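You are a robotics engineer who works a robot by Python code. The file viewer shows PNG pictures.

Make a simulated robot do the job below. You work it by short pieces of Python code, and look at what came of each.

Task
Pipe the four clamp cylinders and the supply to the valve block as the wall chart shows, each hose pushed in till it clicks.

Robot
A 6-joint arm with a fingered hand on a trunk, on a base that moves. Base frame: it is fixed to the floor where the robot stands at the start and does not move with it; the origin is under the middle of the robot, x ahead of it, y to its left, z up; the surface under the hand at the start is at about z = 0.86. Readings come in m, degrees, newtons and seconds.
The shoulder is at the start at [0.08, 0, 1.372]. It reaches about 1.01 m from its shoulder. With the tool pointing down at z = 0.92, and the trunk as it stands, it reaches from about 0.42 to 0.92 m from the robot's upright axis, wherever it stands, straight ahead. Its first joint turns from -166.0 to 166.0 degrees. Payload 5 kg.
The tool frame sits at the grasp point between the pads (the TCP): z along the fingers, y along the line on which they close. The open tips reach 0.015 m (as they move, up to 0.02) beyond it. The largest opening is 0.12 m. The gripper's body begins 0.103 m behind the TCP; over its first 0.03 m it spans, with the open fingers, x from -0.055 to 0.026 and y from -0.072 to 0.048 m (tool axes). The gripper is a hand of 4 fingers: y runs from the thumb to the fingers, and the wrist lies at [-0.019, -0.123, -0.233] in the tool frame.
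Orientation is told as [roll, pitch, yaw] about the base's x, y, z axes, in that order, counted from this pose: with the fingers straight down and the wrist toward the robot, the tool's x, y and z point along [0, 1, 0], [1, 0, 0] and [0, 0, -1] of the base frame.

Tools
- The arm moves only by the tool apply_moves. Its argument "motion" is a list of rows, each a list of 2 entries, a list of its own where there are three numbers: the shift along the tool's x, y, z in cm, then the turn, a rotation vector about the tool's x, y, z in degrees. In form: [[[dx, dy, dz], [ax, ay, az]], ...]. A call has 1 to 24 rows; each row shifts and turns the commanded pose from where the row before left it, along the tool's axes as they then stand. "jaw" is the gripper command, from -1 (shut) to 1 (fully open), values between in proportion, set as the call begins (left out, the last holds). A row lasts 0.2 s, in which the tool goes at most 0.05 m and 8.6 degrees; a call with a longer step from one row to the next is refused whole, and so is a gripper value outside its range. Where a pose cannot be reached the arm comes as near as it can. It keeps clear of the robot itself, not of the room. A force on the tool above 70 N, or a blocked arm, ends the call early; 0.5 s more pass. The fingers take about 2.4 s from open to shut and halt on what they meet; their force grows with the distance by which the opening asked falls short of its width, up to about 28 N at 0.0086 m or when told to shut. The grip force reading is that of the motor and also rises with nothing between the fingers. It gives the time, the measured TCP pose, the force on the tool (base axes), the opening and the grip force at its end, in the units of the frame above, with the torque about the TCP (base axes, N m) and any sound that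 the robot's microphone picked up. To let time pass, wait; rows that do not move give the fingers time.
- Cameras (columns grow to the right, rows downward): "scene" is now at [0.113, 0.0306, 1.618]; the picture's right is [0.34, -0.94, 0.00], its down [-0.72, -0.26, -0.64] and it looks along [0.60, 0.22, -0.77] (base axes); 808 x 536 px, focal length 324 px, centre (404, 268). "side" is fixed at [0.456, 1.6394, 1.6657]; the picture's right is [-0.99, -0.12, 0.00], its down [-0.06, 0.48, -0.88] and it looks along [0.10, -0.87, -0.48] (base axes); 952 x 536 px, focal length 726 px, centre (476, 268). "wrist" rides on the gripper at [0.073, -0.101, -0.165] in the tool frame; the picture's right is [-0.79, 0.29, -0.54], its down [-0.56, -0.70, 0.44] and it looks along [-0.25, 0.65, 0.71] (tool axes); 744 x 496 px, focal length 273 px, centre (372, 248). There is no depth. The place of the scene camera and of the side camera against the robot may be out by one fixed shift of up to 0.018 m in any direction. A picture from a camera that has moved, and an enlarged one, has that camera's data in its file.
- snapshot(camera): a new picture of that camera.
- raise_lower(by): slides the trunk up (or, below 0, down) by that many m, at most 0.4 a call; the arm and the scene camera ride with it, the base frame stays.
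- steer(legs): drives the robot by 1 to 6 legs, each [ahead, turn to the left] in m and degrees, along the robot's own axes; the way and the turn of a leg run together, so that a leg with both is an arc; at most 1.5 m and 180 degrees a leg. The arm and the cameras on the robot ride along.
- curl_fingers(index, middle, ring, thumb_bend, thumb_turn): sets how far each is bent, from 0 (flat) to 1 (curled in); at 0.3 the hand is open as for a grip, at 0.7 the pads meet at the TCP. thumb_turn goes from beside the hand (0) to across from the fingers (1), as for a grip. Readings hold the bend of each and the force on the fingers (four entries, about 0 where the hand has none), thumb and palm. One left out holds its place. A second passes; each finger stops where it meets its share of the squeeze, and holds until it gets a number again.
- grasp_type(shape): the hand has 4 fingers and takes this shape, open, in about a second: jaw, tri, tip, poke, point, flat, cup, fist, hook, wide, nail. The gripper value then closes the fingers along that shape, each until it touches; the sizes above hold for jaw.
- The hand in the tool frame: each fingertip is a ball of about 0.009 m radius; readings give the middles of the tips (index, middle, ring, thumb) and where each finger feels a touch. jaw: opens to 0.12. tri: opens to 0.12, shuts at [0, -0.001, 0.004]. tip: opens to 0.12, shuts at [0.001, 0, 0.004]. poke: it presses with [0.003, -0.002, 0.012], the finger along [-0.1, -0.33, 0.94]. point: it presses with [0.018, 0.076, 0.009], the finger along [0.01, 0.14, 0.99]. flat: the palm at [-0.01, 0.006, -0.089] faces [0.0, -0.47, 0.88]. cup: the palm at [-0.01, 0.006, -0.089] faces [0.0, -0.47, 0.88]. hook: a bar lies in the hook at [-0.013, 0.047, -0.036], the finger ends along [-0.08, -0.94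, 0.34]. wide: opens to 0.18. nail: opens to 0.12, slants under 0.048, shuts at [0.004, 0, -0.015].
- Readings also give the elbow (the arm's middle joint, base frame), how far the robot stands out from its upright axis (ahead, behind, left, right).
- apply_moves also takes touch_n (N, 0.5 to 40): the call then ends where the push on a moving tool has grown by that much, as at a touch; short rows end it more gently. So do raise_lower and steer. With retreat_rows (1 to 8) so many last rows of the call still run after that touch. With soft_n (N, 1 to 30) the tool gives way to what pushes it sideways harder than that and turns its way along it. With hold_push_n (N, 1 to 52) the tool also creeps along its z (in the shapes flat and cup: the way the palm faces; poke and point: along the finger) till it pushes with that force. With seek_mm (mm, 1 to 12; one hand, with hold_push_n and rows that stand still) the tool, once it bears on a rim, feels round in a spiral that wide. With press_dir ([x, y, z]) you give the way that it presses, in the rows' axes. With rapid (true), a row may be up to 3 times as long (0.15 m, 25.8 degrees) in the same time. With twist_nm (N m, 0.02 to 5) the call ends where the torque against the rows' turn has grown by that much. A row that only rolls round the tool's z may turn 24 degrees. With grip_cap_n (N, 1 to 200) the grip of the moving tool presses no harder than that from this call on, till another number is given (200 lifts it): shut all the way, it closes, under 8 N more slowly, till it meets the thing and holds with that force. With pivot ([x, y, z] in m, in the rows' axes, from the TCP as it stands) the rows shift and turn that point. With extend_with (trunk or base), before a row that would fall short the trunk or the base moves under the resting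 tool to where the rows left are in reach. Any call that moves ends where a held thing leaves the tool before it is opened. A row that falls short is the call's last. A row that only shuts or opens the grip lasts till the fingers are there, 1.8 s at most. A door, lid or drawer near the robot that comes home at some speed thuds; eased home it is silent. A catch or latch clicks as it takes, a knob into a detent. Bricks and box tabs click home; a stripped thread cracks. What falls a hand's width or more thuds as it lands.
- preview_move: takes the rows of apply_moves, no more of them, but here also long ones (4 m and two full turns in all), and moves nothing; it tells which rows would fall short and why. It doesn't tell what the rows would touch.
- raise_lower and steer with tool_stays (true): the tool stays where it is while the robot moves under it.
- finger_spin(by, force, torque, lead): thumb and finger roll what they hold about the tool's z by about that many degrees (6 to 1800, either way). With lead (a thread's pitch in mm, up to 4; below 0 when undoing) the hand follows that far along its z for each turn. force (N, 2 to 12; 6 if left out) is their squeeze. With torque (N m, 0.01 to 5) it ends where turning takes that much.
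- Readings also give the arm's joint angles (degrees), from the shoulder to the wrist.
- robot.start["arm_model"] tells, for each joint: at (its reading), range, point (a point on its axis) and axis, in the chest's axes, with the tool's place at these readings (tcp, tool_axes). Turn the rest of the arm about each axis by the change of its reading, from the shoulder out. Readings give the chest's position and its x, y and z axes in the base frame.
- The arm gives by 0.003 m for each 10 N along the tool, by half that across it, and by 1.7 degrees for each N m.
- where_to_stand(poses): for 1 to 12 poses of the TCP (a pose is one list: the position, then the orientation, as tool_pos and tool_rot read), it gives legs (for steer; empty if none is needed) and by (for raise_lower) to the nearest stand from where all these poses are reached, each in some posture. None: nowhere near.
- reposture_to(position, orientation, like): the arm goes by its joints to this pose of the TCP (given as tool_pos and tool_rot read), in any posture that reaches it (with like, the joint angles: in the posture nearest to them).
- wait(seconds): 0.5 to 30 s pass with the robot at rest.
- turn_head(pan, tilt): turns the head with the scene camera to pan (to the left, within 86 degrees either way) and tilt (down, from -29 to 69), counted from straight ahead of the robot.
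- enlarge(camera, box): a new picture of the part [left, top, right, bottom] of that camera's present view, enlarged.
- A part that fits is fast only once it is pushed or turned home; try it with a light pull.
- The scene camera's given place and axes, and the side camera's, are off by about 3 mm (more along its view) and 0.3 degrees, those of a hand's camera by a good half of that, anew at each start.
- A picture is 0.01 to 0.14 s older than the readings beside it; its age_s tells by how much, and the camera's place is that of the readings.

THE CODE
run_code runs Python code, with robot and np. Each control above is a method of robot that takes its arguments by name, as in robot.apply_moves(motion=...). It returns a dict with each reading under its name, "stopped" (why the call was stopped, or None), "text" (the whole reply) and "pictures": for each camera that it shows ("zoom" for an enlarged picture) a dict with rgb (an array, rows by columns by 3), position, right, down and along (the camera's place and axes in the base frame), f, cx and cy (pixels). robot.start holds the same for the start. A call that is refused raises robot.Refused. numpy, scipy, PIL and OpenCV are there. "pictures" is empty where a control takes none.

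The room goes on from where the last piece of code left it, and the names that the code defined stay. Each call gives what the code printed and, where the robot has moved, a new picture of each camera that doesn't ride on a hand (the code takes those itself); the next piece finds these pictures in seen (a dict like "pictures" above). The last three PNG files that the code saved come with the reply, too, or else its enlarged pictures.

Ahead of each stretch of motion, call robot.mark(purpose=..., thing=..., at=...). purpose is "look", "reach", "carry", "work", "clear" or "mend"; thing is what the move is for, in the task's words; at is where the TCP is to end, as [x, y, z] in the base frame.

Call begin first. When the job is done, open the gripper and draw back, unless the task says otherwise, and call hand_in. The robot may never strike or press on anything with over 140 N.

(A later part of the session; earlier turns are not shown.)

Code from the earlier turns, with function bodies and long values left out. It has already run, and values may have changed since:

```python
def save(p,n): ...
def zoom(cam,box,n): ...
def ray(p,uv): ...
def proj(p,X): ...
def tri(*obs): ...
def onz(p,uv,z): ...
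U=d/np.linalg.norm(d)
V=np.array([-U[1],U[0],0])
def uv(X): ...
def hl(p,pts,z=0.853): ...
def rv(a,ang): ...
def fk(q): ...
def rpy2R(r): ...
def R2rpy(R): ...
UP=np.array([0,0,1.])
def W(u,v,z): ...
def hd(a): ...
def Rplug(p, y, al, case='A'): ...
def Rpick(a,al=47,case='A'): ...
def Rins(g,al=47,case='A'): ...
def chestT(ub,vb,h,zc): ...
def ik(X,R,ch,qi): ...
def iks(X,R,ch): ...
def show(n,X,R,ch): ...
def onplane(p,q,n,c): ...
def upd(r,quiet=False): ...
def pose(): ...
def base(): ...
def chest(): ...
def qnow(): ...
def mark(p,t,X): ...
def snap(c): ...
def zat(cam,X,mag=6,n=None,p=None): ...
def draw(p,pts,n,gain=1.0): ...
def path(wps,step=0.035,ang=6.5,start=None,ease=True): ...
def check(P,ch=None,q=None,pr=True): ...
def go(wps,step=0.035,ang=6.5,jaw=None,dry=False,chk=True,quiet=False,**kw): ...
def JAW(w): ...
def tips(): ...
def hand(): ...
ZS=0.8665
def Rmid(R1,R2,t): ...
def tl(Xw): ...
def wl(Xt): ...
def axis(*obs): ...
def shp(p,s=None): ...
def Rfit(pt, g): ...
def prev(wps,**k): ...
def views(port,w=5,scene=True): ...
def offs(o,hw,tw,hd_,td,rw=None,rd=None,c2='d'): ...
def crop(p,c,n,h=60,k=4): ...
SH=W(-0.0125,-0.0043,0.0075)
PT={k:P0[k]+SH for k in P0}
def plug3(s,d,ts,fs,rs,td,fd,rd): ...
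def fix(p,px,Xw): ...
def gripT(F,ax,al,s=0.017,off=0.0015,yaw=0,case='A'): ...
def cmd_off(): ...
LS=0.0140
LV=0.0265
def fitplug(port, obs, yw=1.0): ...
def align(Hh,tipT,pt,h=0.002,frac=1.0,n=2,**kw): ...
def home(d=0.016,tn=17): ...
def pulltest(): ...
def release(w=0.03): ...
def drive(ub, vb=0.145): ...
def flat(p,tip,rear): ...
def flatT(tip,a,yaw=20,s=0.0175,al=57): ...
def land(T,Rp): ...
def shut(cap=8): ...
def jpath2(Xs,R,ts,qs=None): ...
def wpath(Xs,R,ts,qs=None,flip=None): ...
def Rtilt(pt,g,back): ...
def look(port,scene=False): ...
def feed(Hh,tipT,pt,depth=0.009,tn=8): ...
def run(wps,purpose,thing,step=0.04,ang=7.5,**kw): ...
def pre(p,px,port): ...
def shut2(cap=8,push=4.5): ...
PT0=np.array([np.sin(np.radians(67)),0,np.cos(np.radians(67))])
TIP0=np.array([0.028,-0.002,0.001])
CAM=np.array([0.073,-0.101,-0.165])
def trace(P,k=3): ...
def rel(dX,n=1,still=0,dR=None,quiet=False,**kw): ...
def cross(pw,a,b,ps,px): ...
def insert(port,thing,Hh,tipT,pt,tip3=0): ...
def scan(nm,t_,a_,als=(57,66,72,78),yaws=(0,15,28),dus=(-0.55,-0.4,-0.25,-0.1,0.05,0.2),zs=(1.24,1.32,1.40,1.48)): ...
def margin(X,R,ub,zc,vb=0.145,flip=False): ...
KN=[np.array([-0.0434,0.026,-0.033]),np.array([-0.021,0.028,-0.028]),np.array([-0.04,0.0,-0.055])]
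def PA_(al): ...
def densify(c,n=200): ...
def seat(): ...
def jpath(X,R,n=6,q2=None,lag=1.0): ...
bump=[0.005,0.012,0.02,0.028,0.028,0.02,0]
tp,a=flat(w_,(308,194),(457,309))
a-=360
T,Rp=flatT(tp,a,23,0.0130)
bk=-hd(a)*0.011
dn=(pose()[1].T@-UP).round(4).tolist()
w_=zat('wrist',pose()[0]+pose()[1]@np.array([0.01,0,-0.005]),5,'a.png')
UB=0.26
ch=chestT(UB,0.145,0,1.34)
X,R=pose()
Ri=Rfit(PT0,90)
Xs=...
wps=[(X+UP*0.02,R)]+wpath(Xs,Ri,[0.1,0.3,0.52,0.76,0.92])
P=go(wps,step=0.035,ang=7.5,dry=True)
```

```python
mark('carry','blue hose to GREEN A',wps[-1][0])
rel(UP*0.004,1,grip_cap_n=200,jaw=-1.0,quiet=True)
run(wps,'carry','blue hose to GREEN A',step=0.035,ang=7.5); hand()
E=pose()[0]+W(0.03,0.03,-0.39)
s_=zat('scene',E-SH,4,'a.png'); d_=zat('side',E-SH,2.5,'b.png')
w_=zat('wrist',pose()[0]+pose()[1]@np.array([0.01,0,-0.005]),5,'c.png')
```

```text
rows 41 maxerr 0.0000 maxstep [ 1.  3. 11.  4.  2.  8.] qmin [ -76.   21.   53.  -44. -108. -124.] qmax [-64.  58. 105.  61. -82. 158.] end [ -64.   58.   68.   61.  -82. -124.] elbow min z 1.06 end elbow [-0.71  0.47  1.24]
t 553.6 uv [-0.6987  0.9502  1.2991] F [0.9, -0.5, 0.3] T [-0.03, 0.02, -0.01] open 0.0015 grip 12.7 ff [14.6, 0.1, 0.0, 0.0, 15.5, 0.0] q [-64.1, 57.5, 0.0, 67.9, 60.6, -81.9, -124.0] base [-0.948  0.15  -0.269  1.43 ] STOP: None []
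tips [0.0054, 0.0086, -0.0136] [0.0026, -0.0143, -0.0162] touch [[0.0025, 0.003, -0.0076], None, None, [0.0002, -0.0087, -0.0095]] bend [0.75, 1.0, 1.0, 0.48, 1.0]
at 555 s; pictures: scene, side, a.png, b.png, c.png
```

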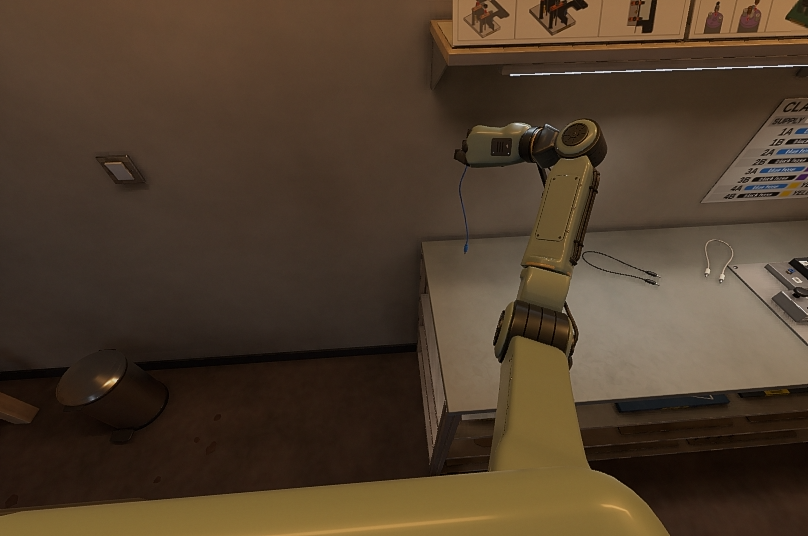

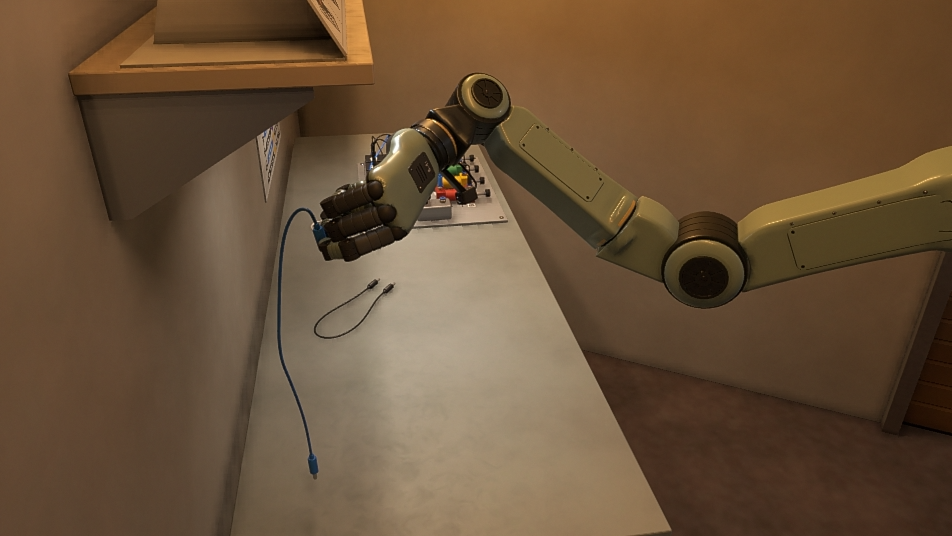

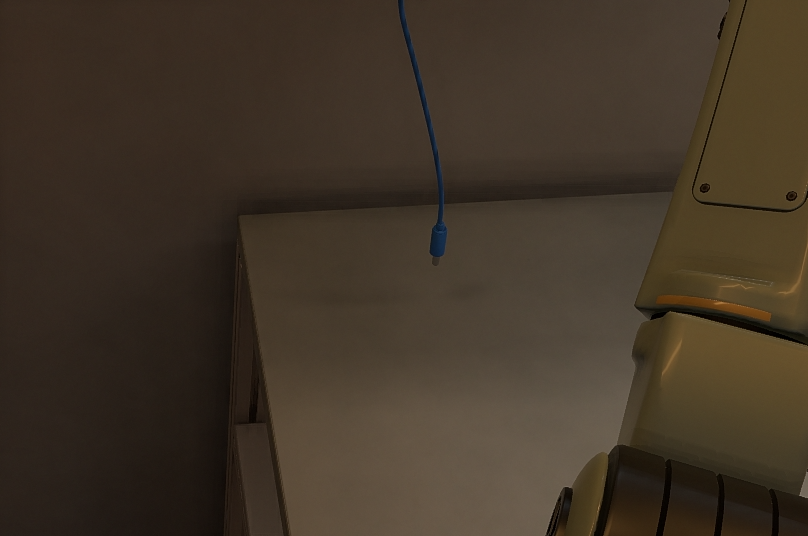

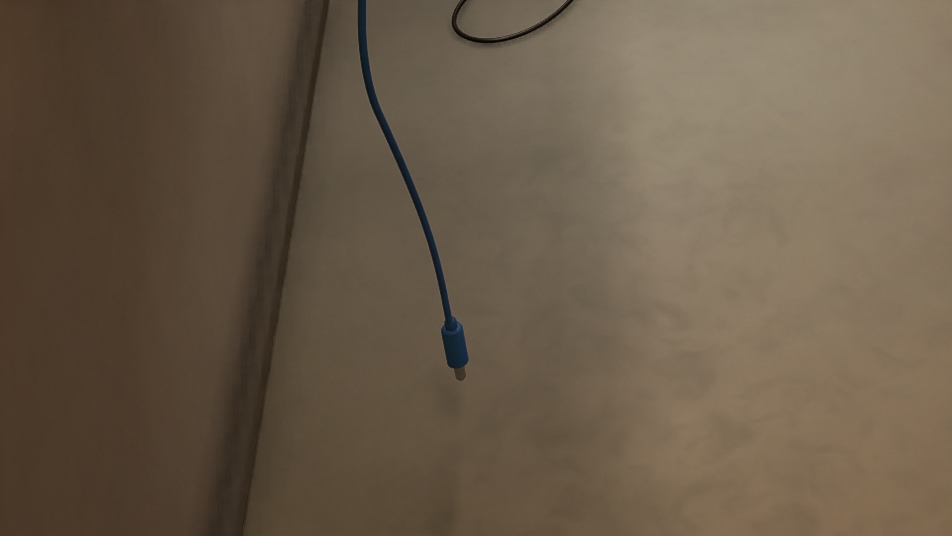

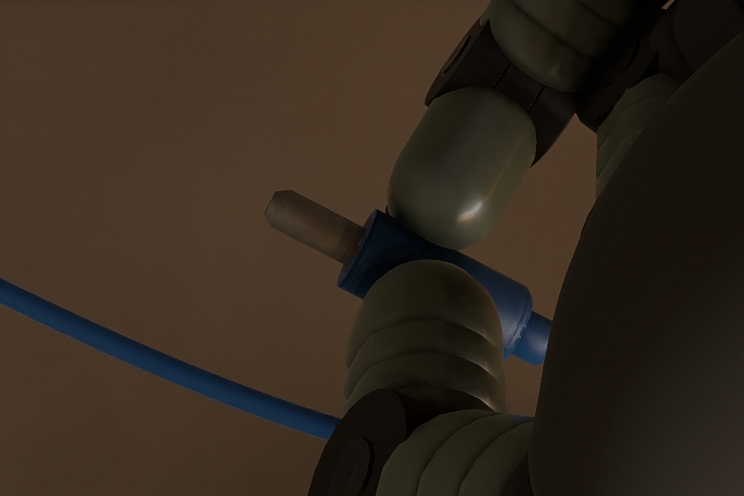

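```python
E,e=tri((shp(s_),(435,264)),(shp(d_),(461,378))); print(uv(E),e,uv(E-pose()[0]))
assert E[2]>0.885 and uv(E)[1]>0.95
mark('carry','blue hose to GREEN A',W(0.51,0.95,1.30))
drive(UB); hand()
E=pose()[0]+W(0.03,0.03,-0.40)
s_=zat('scene',E-SH,3,'a.png'); d_=zat('side',E-SH,5,'b.png')
```

```text
[-0.6411  0.9914  0.8966] [2.4, 2.4] [ 0.0577  0.0413 -0.4025]
t 561.9 uv [0.4888 0.9492 1.2995] F [-0.2, 0.1, 0.3] T [0.0, 0.04, 0.0] open 0.0015 grip 12.7 ff [14.5, 0.0, 0.0, 0.0, 15.7, 0.0] q [-64.1, 57.4, 0.0, 68.0, 60.7, -81.9, -123.9] base [ 0.241  0.143 -0.069  1.429] STOP: None []
tips [0.0054, 0.0086, -0.0136] [0.0026, -0.0143, -0.0162] touch [[0.0014, 0.0026, -0.0081], None, None, [0.0002, -0.0079, -0.0089]] bend [0.75, 1.0, 1.0, 0.48, 1.0]
at 562 s; pictures: scene, side, a.png, b.png
```

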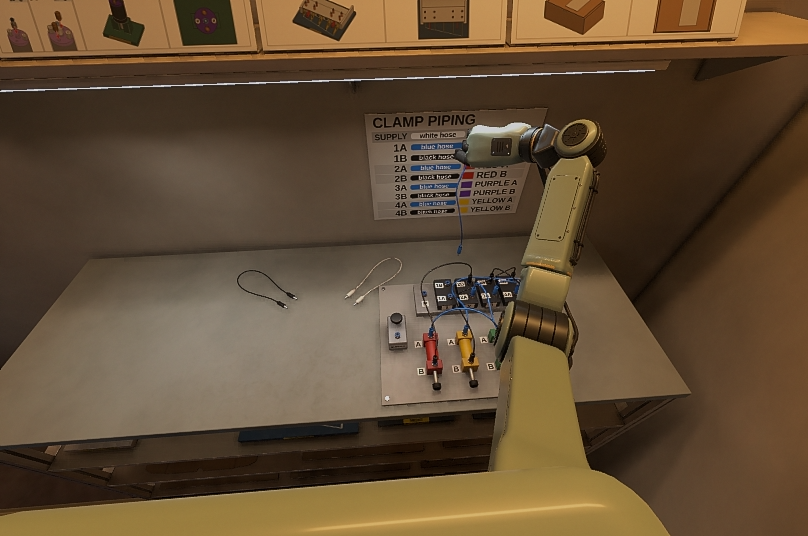

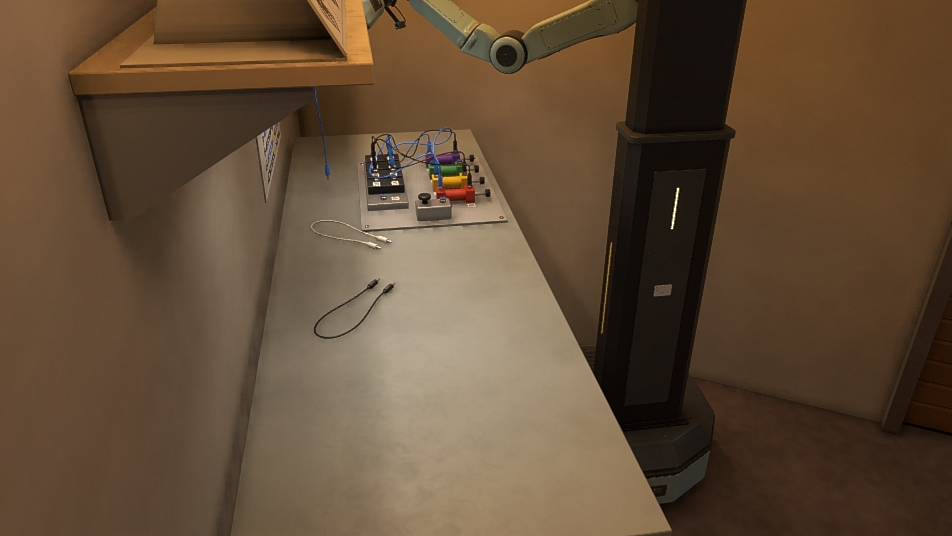

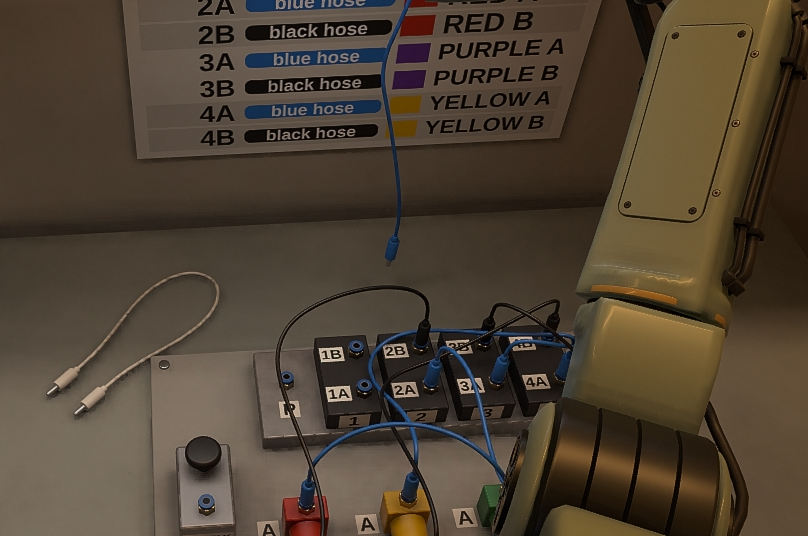

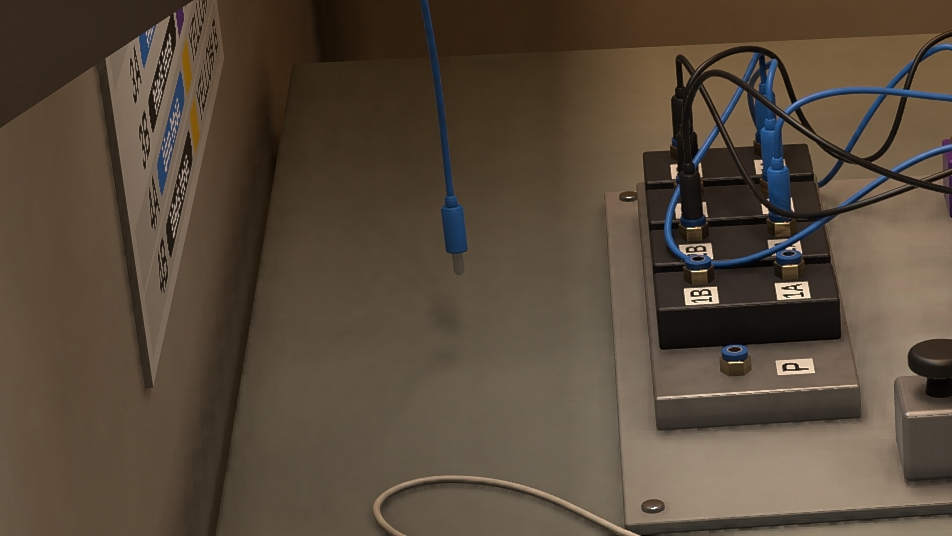

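```python
E,e=tri((shp(s_),(388,264)),(shp(d_),(459,272))); print(uv(E),e,uv(E-pose()[0]))
d_=zat('side',W(0.53,0.72,0.97)-SH,6,'b.png'); s_=zat('scene',W(0.53,0.72,0.97)-SH,6,'a.png')
w0=snap('wrist'); w_=zat('wrist',W(0.53,0.74,0.95),2.2,'c.png')
```

```text
[0.5021 0.9867 0.9025] [1.3, 1.3] [ 0.0133  0.0375 -0.397 ]
at 562 s; pictures: b.png, a.png, c.png
```

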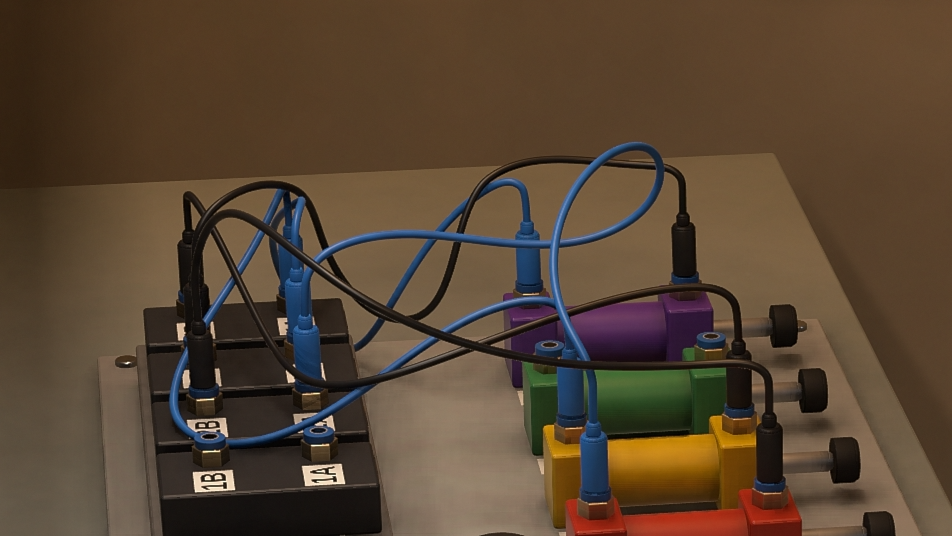

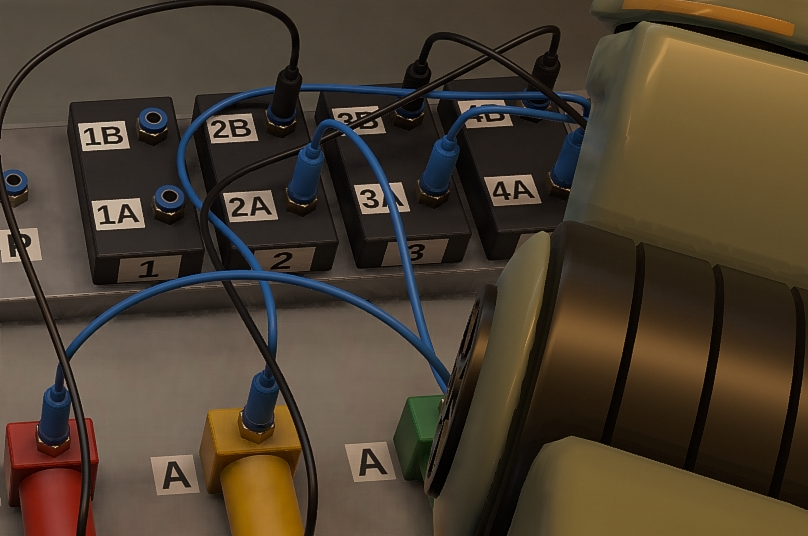

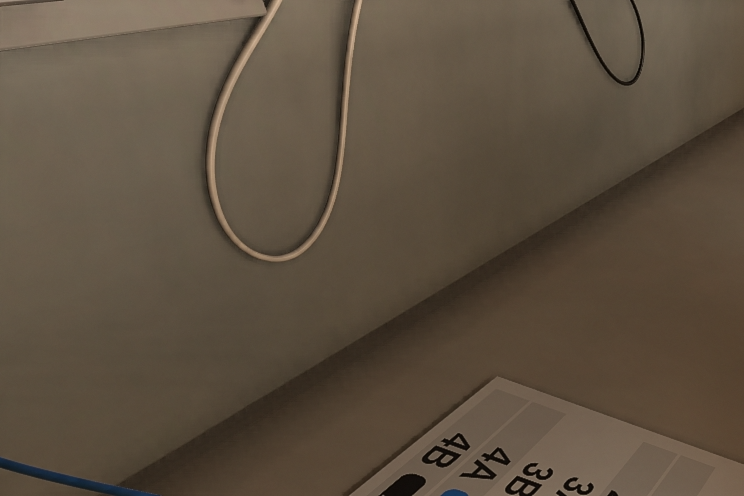

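```python
PT1=PA_(72); TIP1=np.array([0.002,-0.0025,-0.009])+PA_(78)*0.0245
R0=pose()[1]; Ri=Rfit(PT1,90); Xi=PT['GA']+UP*0.022-Ri@TIP1
mark('carry','blue hose to GREEN A',Xi)
upd(robot.raise_lower(by=-0.035))
wps=[(W(0.45,0.962,1.259),R0),(W(0.475,0.91,1.243),R0),(W(0.53,0.82,1.20),Rmid(R0,Ri,0.4)),(W(0.578,0.745,1.135),Rmid(R0,Ri,0.8)),(W(0.598,0.708,1.07),Ri),(W(0.582,0.697,1.015),Ri),(Xi+UP*0.01,Ri),(Xi,Ri)]
show('seat',Xi-UP*0.036,Ri,chest()); print('cam at seat',uv(Xi-UP*0.036+Ri@CAM))
run(wps,'carry','blue hose to GREEN A',step=0.02); hand()
o=look('GA')
s_=zat('scene',W(0.5,0.82,0.92)-SH,3,'c.png')
```

```text
t 563.2 uv [0.4873 0.9495 1.264 ] F [0.2, -0.4, -0.1] T [0.02, 0.02, -0.04] open 0.0016 grip 12.6 ff [14.2, 0.0, 0.1, 0.0, 15.3, 0.0] q [-64.1, 57.3, 0.0, 67.9, 60.7, -81.8, -124.1] base [ 0.241  0.143 -0.069  1.396] STOP: None []
seat wrist [0.68 0.48 1.02] dist 0.618 [([-43, 16, 82, 75, -87, -161], [0.43, 0.25, 1.01]), ([-43, 16, 82, -105, 87, 19], [0.43, 0.25, 1.01])]
cam at seat [0.6549 0.5164 0.9097]
rows 28 maxerr 0.0000 maxstep [2. 3. 5. 1. 2. 3.] qmin [ -68.   16.   68.   59.  -94. -155.] qmax [ -41.   57.   94.   76.  -79. -120.] end [ -43.   16.   87.   75.  -89. -155.] elbow min z 1.02 end elbow [0.43 0.25 1.02]
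t 570.9 uv [0.5543 0.6955 0.9645] F [0.9, 0.3, 0.5] T [0.0, 0.0, 0.01] open 0.0013 grip 13.0 ff [15.0, 0.1, 0.0, 0.0, 14.4, 0.1] q [-43.1, 16.1, 0.0, 87.1, 75.0, -89.1, -154.7] base [ 0.241  0.143 -0.069  1.396] STOP: None []
tips [0.0054, 0.0103, -0.014] [0.001, -0.0138, -0.0164] touch [[0.0023, 0.0032, -0.0081], None, None, [0.0011, -0.0083, -0.0091]] bend [0.75, 1.0, 1.0, 0.48, 1.0]
at 571 s; pictures: scene, side, a.png, b.png, c.png
```

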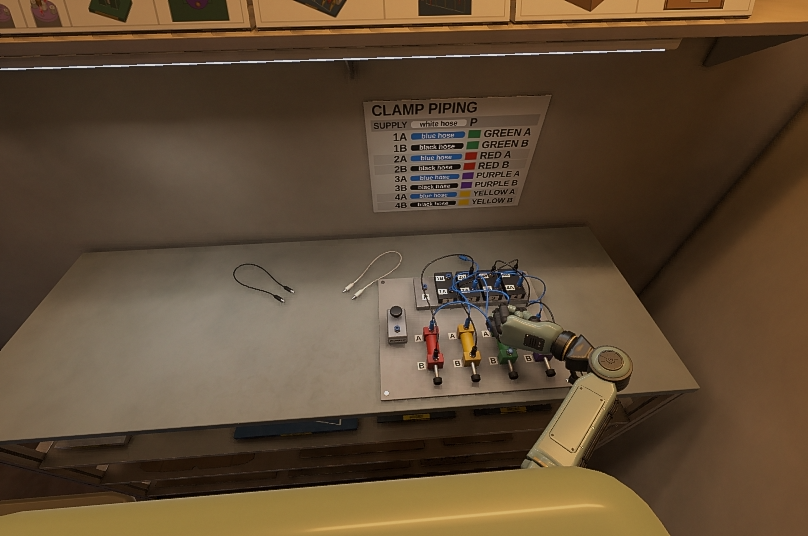

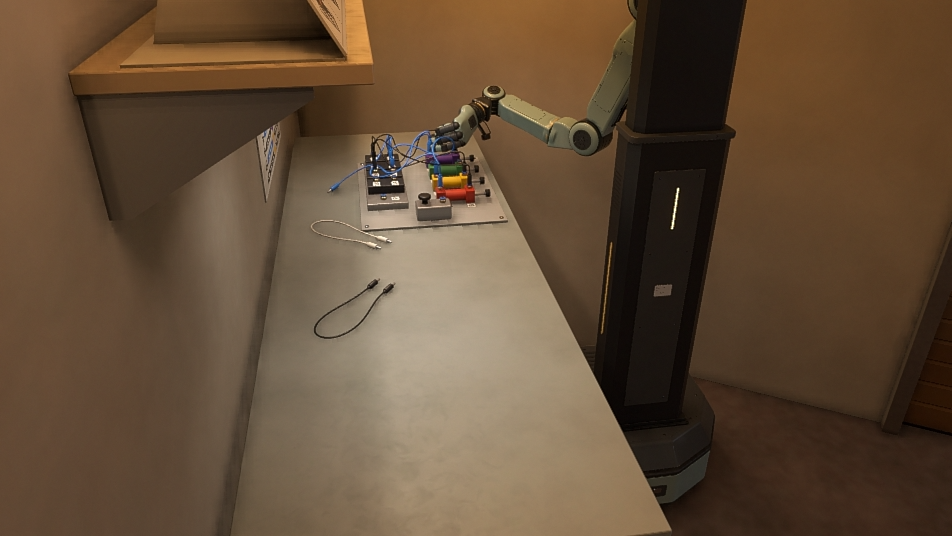

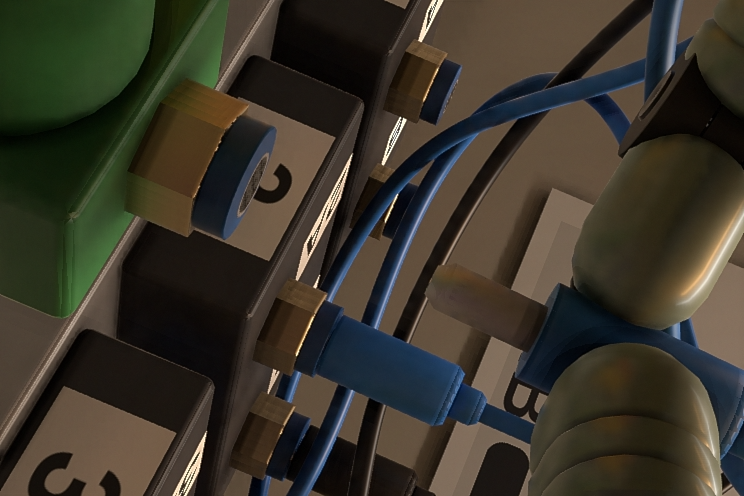

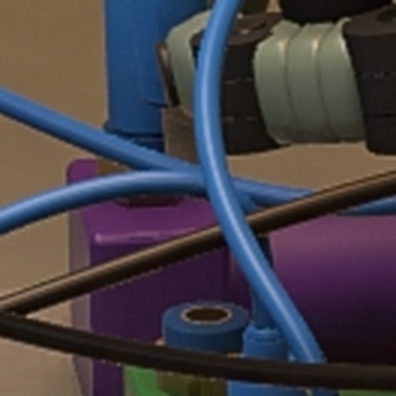

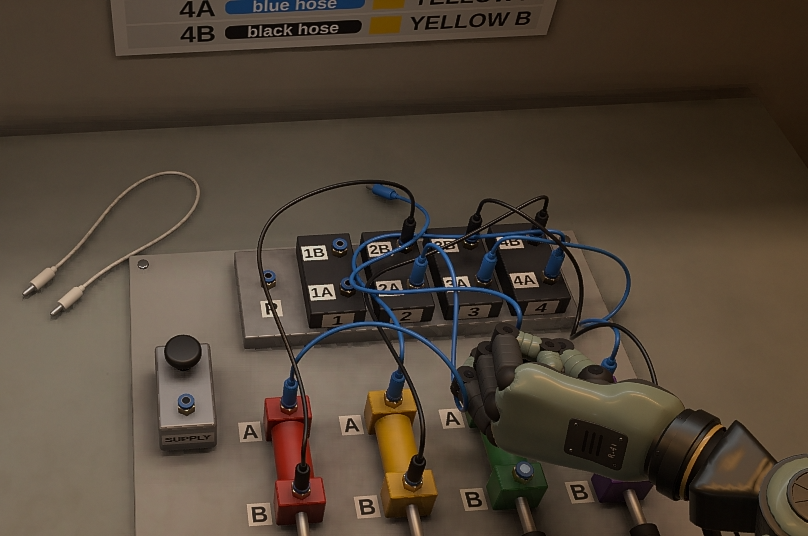

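```python
Hh,tipT,pt=fitplug('GA',[(o['w'],0,(254,183),{0:(430,283),LS:(540,333),LS+LV:(735,420)}),(o['d'],1,(206,315),{LS:(178,104)})])
align(Hh,tipT,pt,0.004,0.3,3); print('cam',uv(pose()[0]+pose()[1]@CAM))
o=look('GA')
```

```text
tipT [ 0.0247 -0.0023 -0.0021] alpha 76.5 skew -1.2 sd [0.2 0.5 0.8 1.8 1.1] chi 4.3 grip from front 0.0100 off 0.0077
hole [0.555  0.6831 0.9178] map diff [-0.0015 -0.0011 -0.0009] hole-tip [-0.0016 -0.0027 -0.0239] axis [ 0.0198 -0.0817 -0.9965]
t 572.0 uv [0.5524 0.6919 0.9456] F [-0.6, 0.2, -0.5] T [0.02, 0.05, -0.01] open 0.0013 grip 11.9 ff [14.9, 0.0, 0.0, 0.1, 14.4, 0.1] q [-42.8, 14.9, 0.0, 84.3, 76.6, -87.7, -159.4] base [ 0.241  0.143 -0.069  1.396] STOP: None []
cam [0.6533 0.513  0.9217]
at 572 s; pictures: scene, side, a.png, b.png
```

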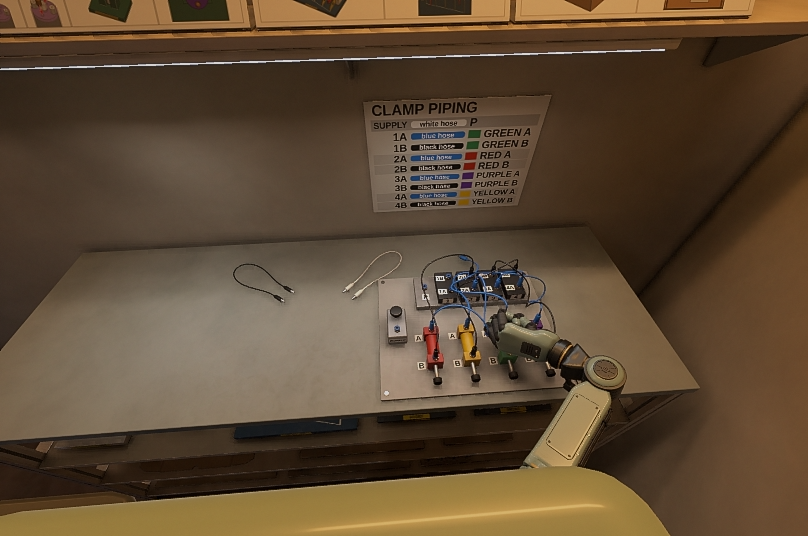

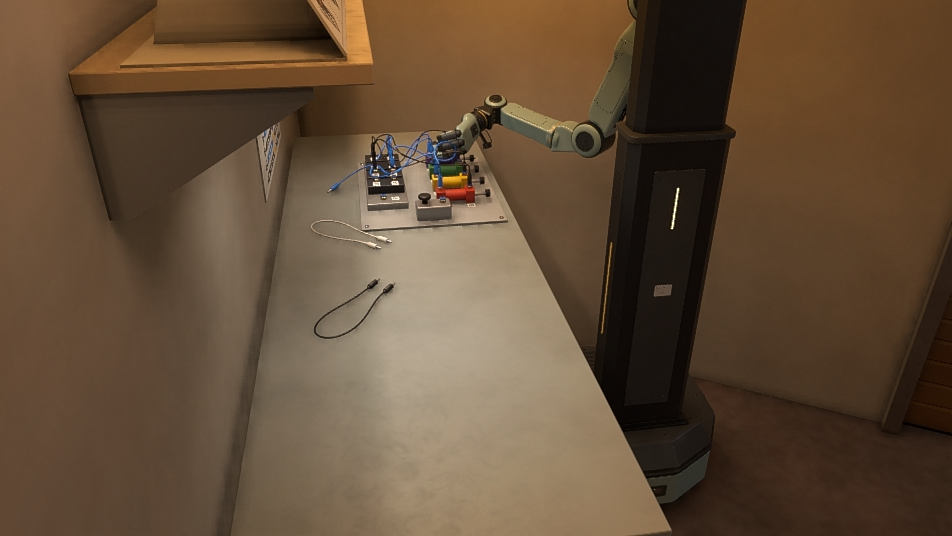

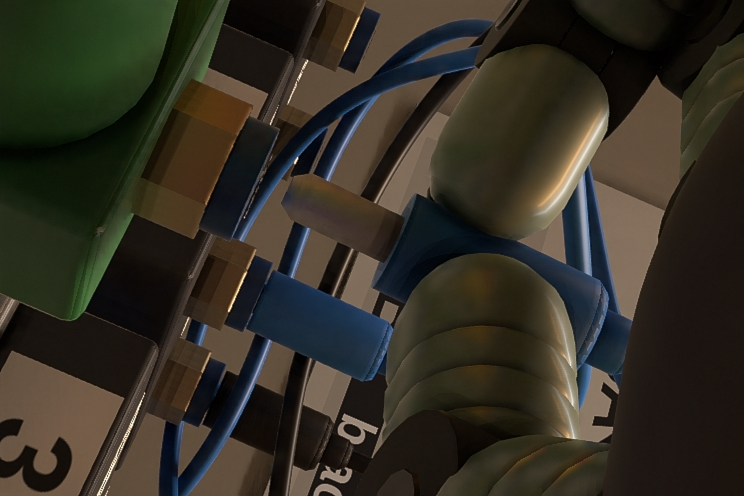

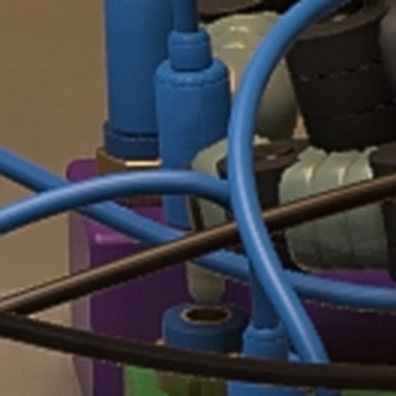

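```python
Hh,tipT,pt=fitplug('GA',[(o['w'],0,(257,185),{0:(285,192),LS:(396,242),LS+LV:(592,326)}),(o['d'],1,(206,315),{0:(208,299),LS+LV+0.005:(189,38)})])
ok=insert('GA','blue hose into GREEN A',Hh,tipT,pt)
o=look('GA')
```

```text
tipT [ 0.0255 -0.0027 -0.0017] alpha 76.6 skew -2.3 sd [0.2 0.4 0.5 0.8 0.6] chi 3.2 grip from front 0.0109 off 0.0080
hole [0.5552 0.6834 0.9182] map diff [-0.0012 -0.0007 -0.0005] hole-tip [ 0.0003  0.0004 -0.0034] axis [ 0.0306 -0.055  -0.998 ]
t 574.3 uv [0.5524 0.6913 0.9327] F [2.2, -0.2, 5.3] T [-0.04, 0.02, -0.02] open 0.0002 grip 27.7 ff [27.2, 0.0, 0.0, 0.0, 29.2, 0.1] q [-42.6, 14.9, 0.0, 82.2, 76.7, -87.3, -161.6] base [ 0.241  0.143 -0.069  1.396] STOP: None []
tips [0.0048, 0.0096, -0.0129] [0.001, -0.0134, -0.0158] touch [[0.0014, 0.003, -0.0081], None, None, [0.0026, -0.0074, -0.0075]] bend [0.75, 1.0, 1.0, 0.48, 1.0]
depth 0.0095
t 576.0 uv [0.5547 0.6915 0.9269] F [2.2, -0.7, 22.1] T [-0.01, 0.18, 0.03] open 0.0002 grip 27.9 ff [34.4, 0.0, 0.0, 0.2, 30.0, 0.0] q [-42.6, 14.9, 0.0, 80.6, 76.9, -86.9, -163.4] base [ 0.241  0.143 -0.069  1.398] STOP: None ['heard: snap']
tips [0.0048, 0.0096, -0.0129] [-0.0005, -0.0123, -0.0158] touch [[0.0031, 0.0024, -0.0067], None, None, [0.0002, -0.0072, -0.0085]] bend [0.75, 1.0, 1.0, 0.48, 1.0]
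t 577.2 uv [0.5548 0.6903 0.9281] F [-1.0, 0.0, -8.0] T [0.0, -0.07, -0.03] open 0.0002 grip 27.7 ff [31.0, 0.0, 0.1, 0.0, 32.2, 0.0] q [-42.6, 14.8, 0.0, 81.7, 76.6, -87.2, -162.1] base [ 0.241  0.143 -0.169  1.397] STOP: None []
holds True
at 577 s; pictures: scene, side, a.png, b.png
```

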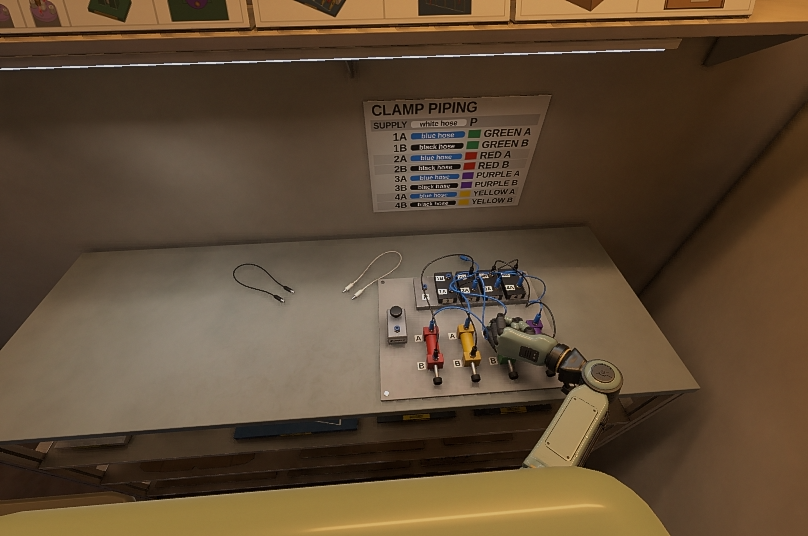

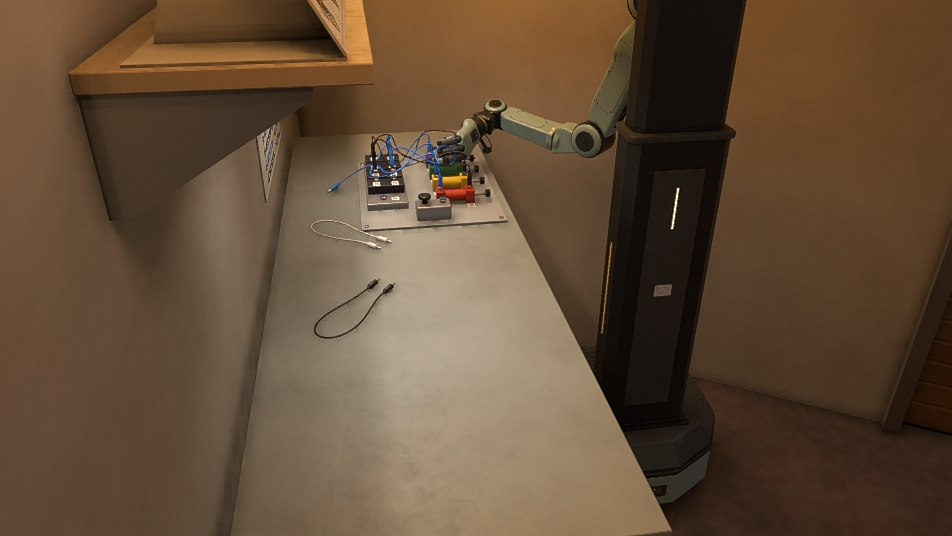

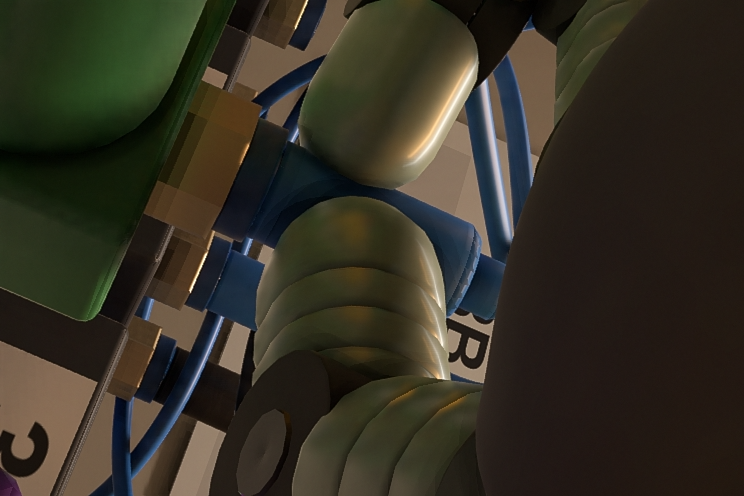

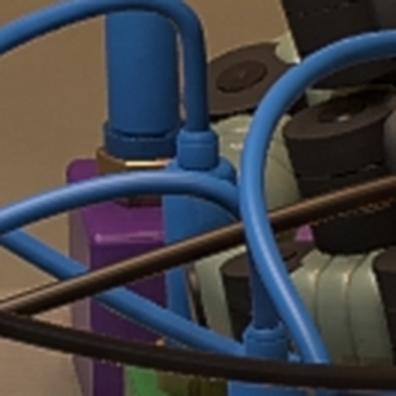

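```python
s_=zat('scene',W(0.53,0.68,0.96)-SH,6,'a.png'); d_=zat('side',W(0.52,0.86,0.93)-SH,5,'b.png'); s2=zat('scene',W(0.48,0.90,0.90)-SH,6,'c.png')
```

```text
at 577 s; pictures: a.png, b.png, c.png
```

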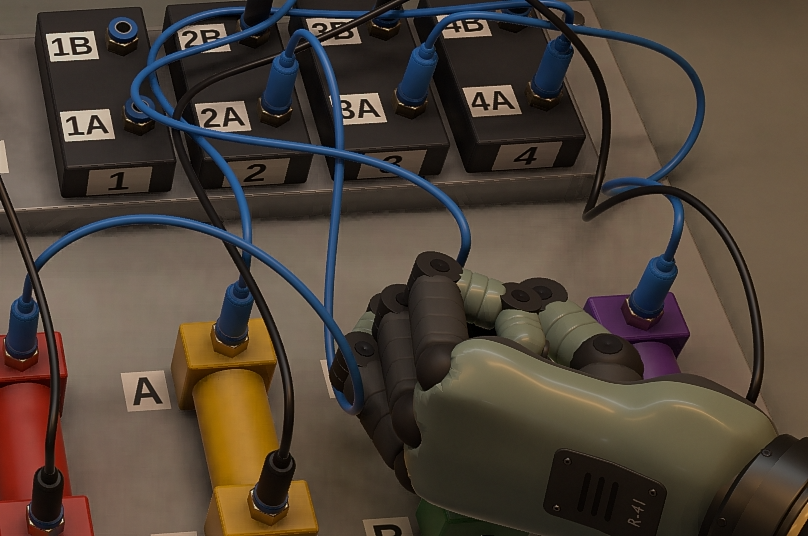

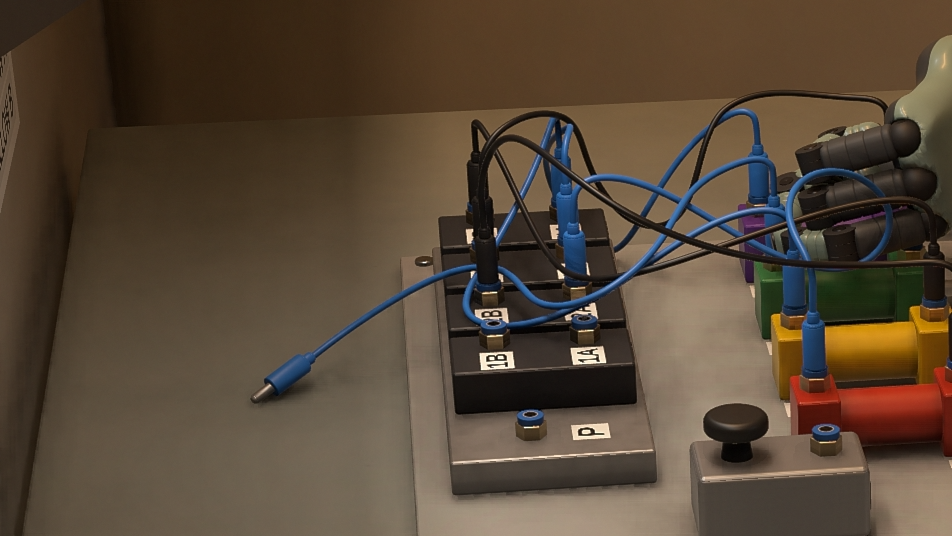

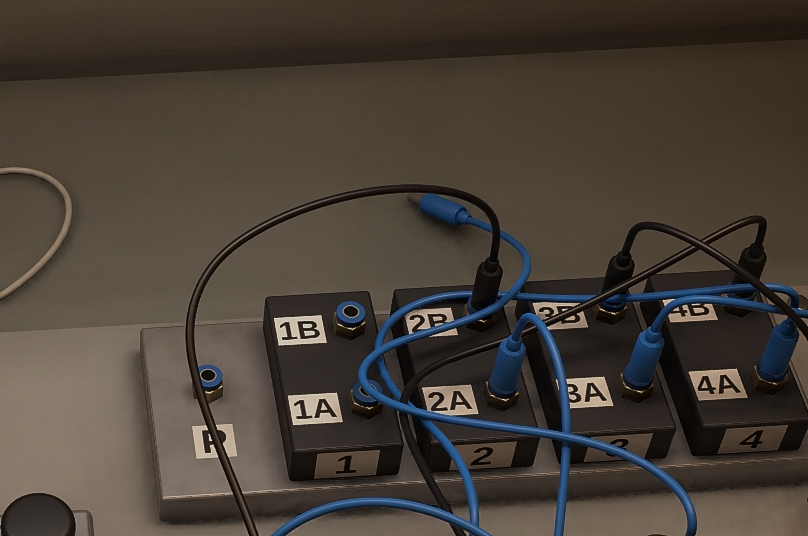

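```python
sf=fix(s2,(351,311),PT['1B']); df=fix(d_,(494,324),PT['1B'])
T_,F_,B_,ax=plug3(sf,df,(409,197),(425,204),(459,215),(252,400),(270,388),(305,363))
a=float(np.degrees(np.arctan2(ax@V,ax@U))%360); tp=T_.copy(); tp[2]=ZS
for yaw in (-10,0,10):
    T,Rp=flatT(tp,a,yaw,0.0130)
    for zc in (1.34,1.29): show('yaw%d z%.2f'%(yaw,zc),T,Rp,chestT(0.241,0.143,0,zc))
    print('   knuckle',uv(T+Rp@KN[0]).round(3))
for px_s,px_d in [((490,228),(350,330)),((525,262),(420,285))]: print(uv(tri((sf,px_s),(df,px_d))[0]),tri((sf,px_s),(df,px_d))[1])
```

```text
tip [0.5045 0.9931 0.863 ] [1.3, 1.3] front [0.5112 0.9827 0.8672] [1.1, 1.1] rear [0.5251 0.9628 0.8764] [0.0, 0.0] dir 143.3 slant 4.8
yaw-10 z1.34 wrist [0.53 0.79 1.04] dist 0.746 [([-72, 55, 25, 10, -33, 34], [0.43, 0.48, 1.14])]
yaw-10 z1.29 wrist [0.53 0.79 1.04] dist 0.728 [([-72, 51, 41, 8, -45, 37], [0.43, 0.47, 1.07])]
   knuckle [0.58 0.96 0.86]
yaw0 z1.34 wrist [0.56 0.8  1.04] dist 0.759 []
yaw0 z1.29 wrist [0.56 0.8  1.04] dist 0.741 [([-70, 56, 31, 22, -43, 18], [0.45, 0.48, 1.1]), ([-70, 56, 31, -159, 43, -162], [0.45, 0.48, 1.1])]
   knuckle [0.582 0.969 0.86 ]
yaw10 z1.34 wrist [0.6  0.81 1.04] dist 0.778 []
yaw10 z1.29 wrist [0.6  0.81 1.04] dist 0.760 []
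   knuckle [0.583 0.979 0.86 ]
[0.5343 0.9363 0.8921] [0.8, 0.8]
[0.5405 0.8933 0.9135] [0.7, 0.7]
at 577 s; pictures: none, as the robot has not moved
```

```python
ax=(T_-B_)/np.linalg.norm(T_-B_); a=float(np.degrees(np.arctan2(ax@V,ax@U))%360); print(a,np.degrees(np.arcsin(-ax[2])))
tp=T_+ax*0.0; tp=W(*(uv(F_+ax*LS)[:2]),ZS)
T,Rp=flatT(tp,a,14,0.0118,72)
show('T',T,Rp,chestT(0.241,0.143,0,1.28))
for nm,k in [('knuckle',KN[0]),('palm mid',[-0.05,-0.01,-0.125]),('palm 3/4',[-0.05,-0.035,-0.148]),('flange',[-0.051,-0.06,-0.17]),('thumb base',[-0.01,-0.06,-0.08]),('ring tip',[-0.033,-0.009,-0.066])]: print(nm,uv(T+Rp@np.array(k)).round(3))
X,R=pose(); g=hd(90); Hv=T+UP*0.146
Xs=[W(0.57,0.68,1.10),W(0.555,0.77,1.14),W(0.535,0.87,1.11),W(0.52,0.945,1.05),Hv]
wps=[(X-g*0.018+UP*0.016+U*0.003,R),(X-g*0.03+UP*0.08+U*0.012,R)]+wpath(Xs,Rp,[0.12,0.42,0.72,0.92])
P=go(wps,step=0.035,ang=7.5,dry=True); trace(P,3)
```

```text
124.28870315020654 20.08653273723079
T wrist [0.5  0.82 1.07] dist 0.734 [([-75, 57, 37, -3, -53, 34], [0.42, 0.49, 1.09])]
knuckle [0.574 0.959 0.874]
palm mid [0.576 0.909 0.959]
palm 3/4 [0.565 0.886 0.981]
flange [0.554 0.862 1.002]
thumb base [0.504 0.906 0.929]
ring tip [0.551 0.933 0.908]
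to [-75.  56.  44.  -3. -59.  33.]
rows 28 maxerr 0.0000 maxstep [ 2.  4. 10.  4.  4. 10.] qmin [ -75.   13.   44.   -3.  -93. -162.] qmax [-39.  56. 115.  77. -59.  33.] end [-75.  56.  44.  -3. -59.  33.] elbow min z 1.01 end elbow [0.42 0.49 1.2 ]
[0.555 0.69  0.928] wrist [0.679 0.473 1.013] cam [0.656 0.511 0.905] plug [-0.01  0.11 -0.99]
[0.566 0.662 0.988] wrist [0.689 0.444 1.073] cam [0.666 0.483 0.965] plug [-0.01  0.11 -0.99]
[0.57  0.676 1.093] wrist [0.64  0.436 1.177] cam [0.64  0.483 1.07 ] plug [ 0.15  0.16 -0.98]
[0.567 0.713 1.126] wrist [0.61  0.471 1.222] cam [0.592 0.508 1.112] plug [-0.06  0.04 -1.  ]
[0.557 0.761 1.14 ] wrist [0.583 0.525 1.255] cam [0.54  0.555 1.15 ] plug [-0.35 -0.03 -0.94]
[0.549 0.802 1.136] wrist [0.562 0.572 1.265] cam [0.497 0.606 1.174] plug [-0.62 -0.   -0.79]
[0.541 0.842 1.122] wrist [0.545 0.621 1.265] cam [0.464 0.664 1.194] plug [-0.81  0.1  -0.58]
[0.531 0.886 1.101] wrist [0.529 0.675 1.261] cam [0.442 0.734 1.209] plug [-0.9   0.27 -0.34]
[0.521 0.935 1.062] wrist [0.51 0.74 1.24] cam [0.43  0.817 1.205] plug [-0.87  0.48 -0.14]
[0.519 0.97  1.01 ] wrist [0.504 0.812 1.221] cam [0.436 0.9   1.186] plug [-0.76  0.64 -0.09]
[0.519 0.974 1.002] wrist [0.505 0.822 1.217] cam [0.438 0.911 1.181] plug [-0.74  0.66 -0.09]
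at 577 s; pictures: none, as the robot has not moved
```

```python
mark('clear','blue hose in GREEN A',wps[1][0])
release(0.024)
X,R=pose(); wps[:2]=[(X-g*0.018+UP*0.016+U*0.003,R),(X-g*0.03+UP*0.08+U*0.012,R)]
run(wps,'reach','blue hose, free end',step=0.03,ang=7.5)
s_=zat('scene',W(0.53,0.72,0.96)-SH,4,'b.png')
mark('reach','blue hose, free end',T+UP*0.03)
upd(robot.raise_lower(by=-0.115))
w_=zat('wrist',F_,4,'a.png'); print(proj(w_,T_),proj(w_,F_),proj(w_,B_))
d_=zat('side',W(0.52,0.90,0.93)-SH,6,'c.png')
```

```text
opened 0.0257 [-0.2, 0.0, 0.6] 578.0
rows 29 maxerr 0.0000 maxstep [ 2.  4. 10.  4.  3. 10.] qmin [ -75.   13.   43.   -3.  -94. -163.] qmax [-39.  56. 115.  78. -59.  33.] end [-75.  56.  43.  -3. -59.  33.] elbow min z 1.01 end elbow [0.42 0.49 1.2 ]
t 584.9 uv [0.5194 0.975  1.0006] F [-0.5, 0.6, -0.4] T [-0.01, -0.01, 0.01] open 0.0257 grip 0.1 ff [0.0, 0.0, 0.0, 0.1, 0.1, 0.0] q [-74.8, 56.0, 0.0, 43.1, -3.1, -58.8, 33.1] base [ 0.241  0.143 -0.069  1.397] STOP: None []
t 586.8 uv [0.518  0.9748 0.8876] F [-1.0, 0.6, 0.2] T [-0.01, 0.01, -0.01] open 0.0257 grip 0.0 ff [0.0, 0.0, 0.0, 0.0, 0.0, 0.1] q [-74.8, 55.9, 0.0, 43.5, -3.2, -59.0, 33.1] base [ 0.241  0.143 -0.069  1.282] STOP: None []
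[321.8485 220.9905] [373.8495 248.7068] [487.6337 301.6044]
at 587 s; pictures: scene, side, b.png, a.png, c.png
```

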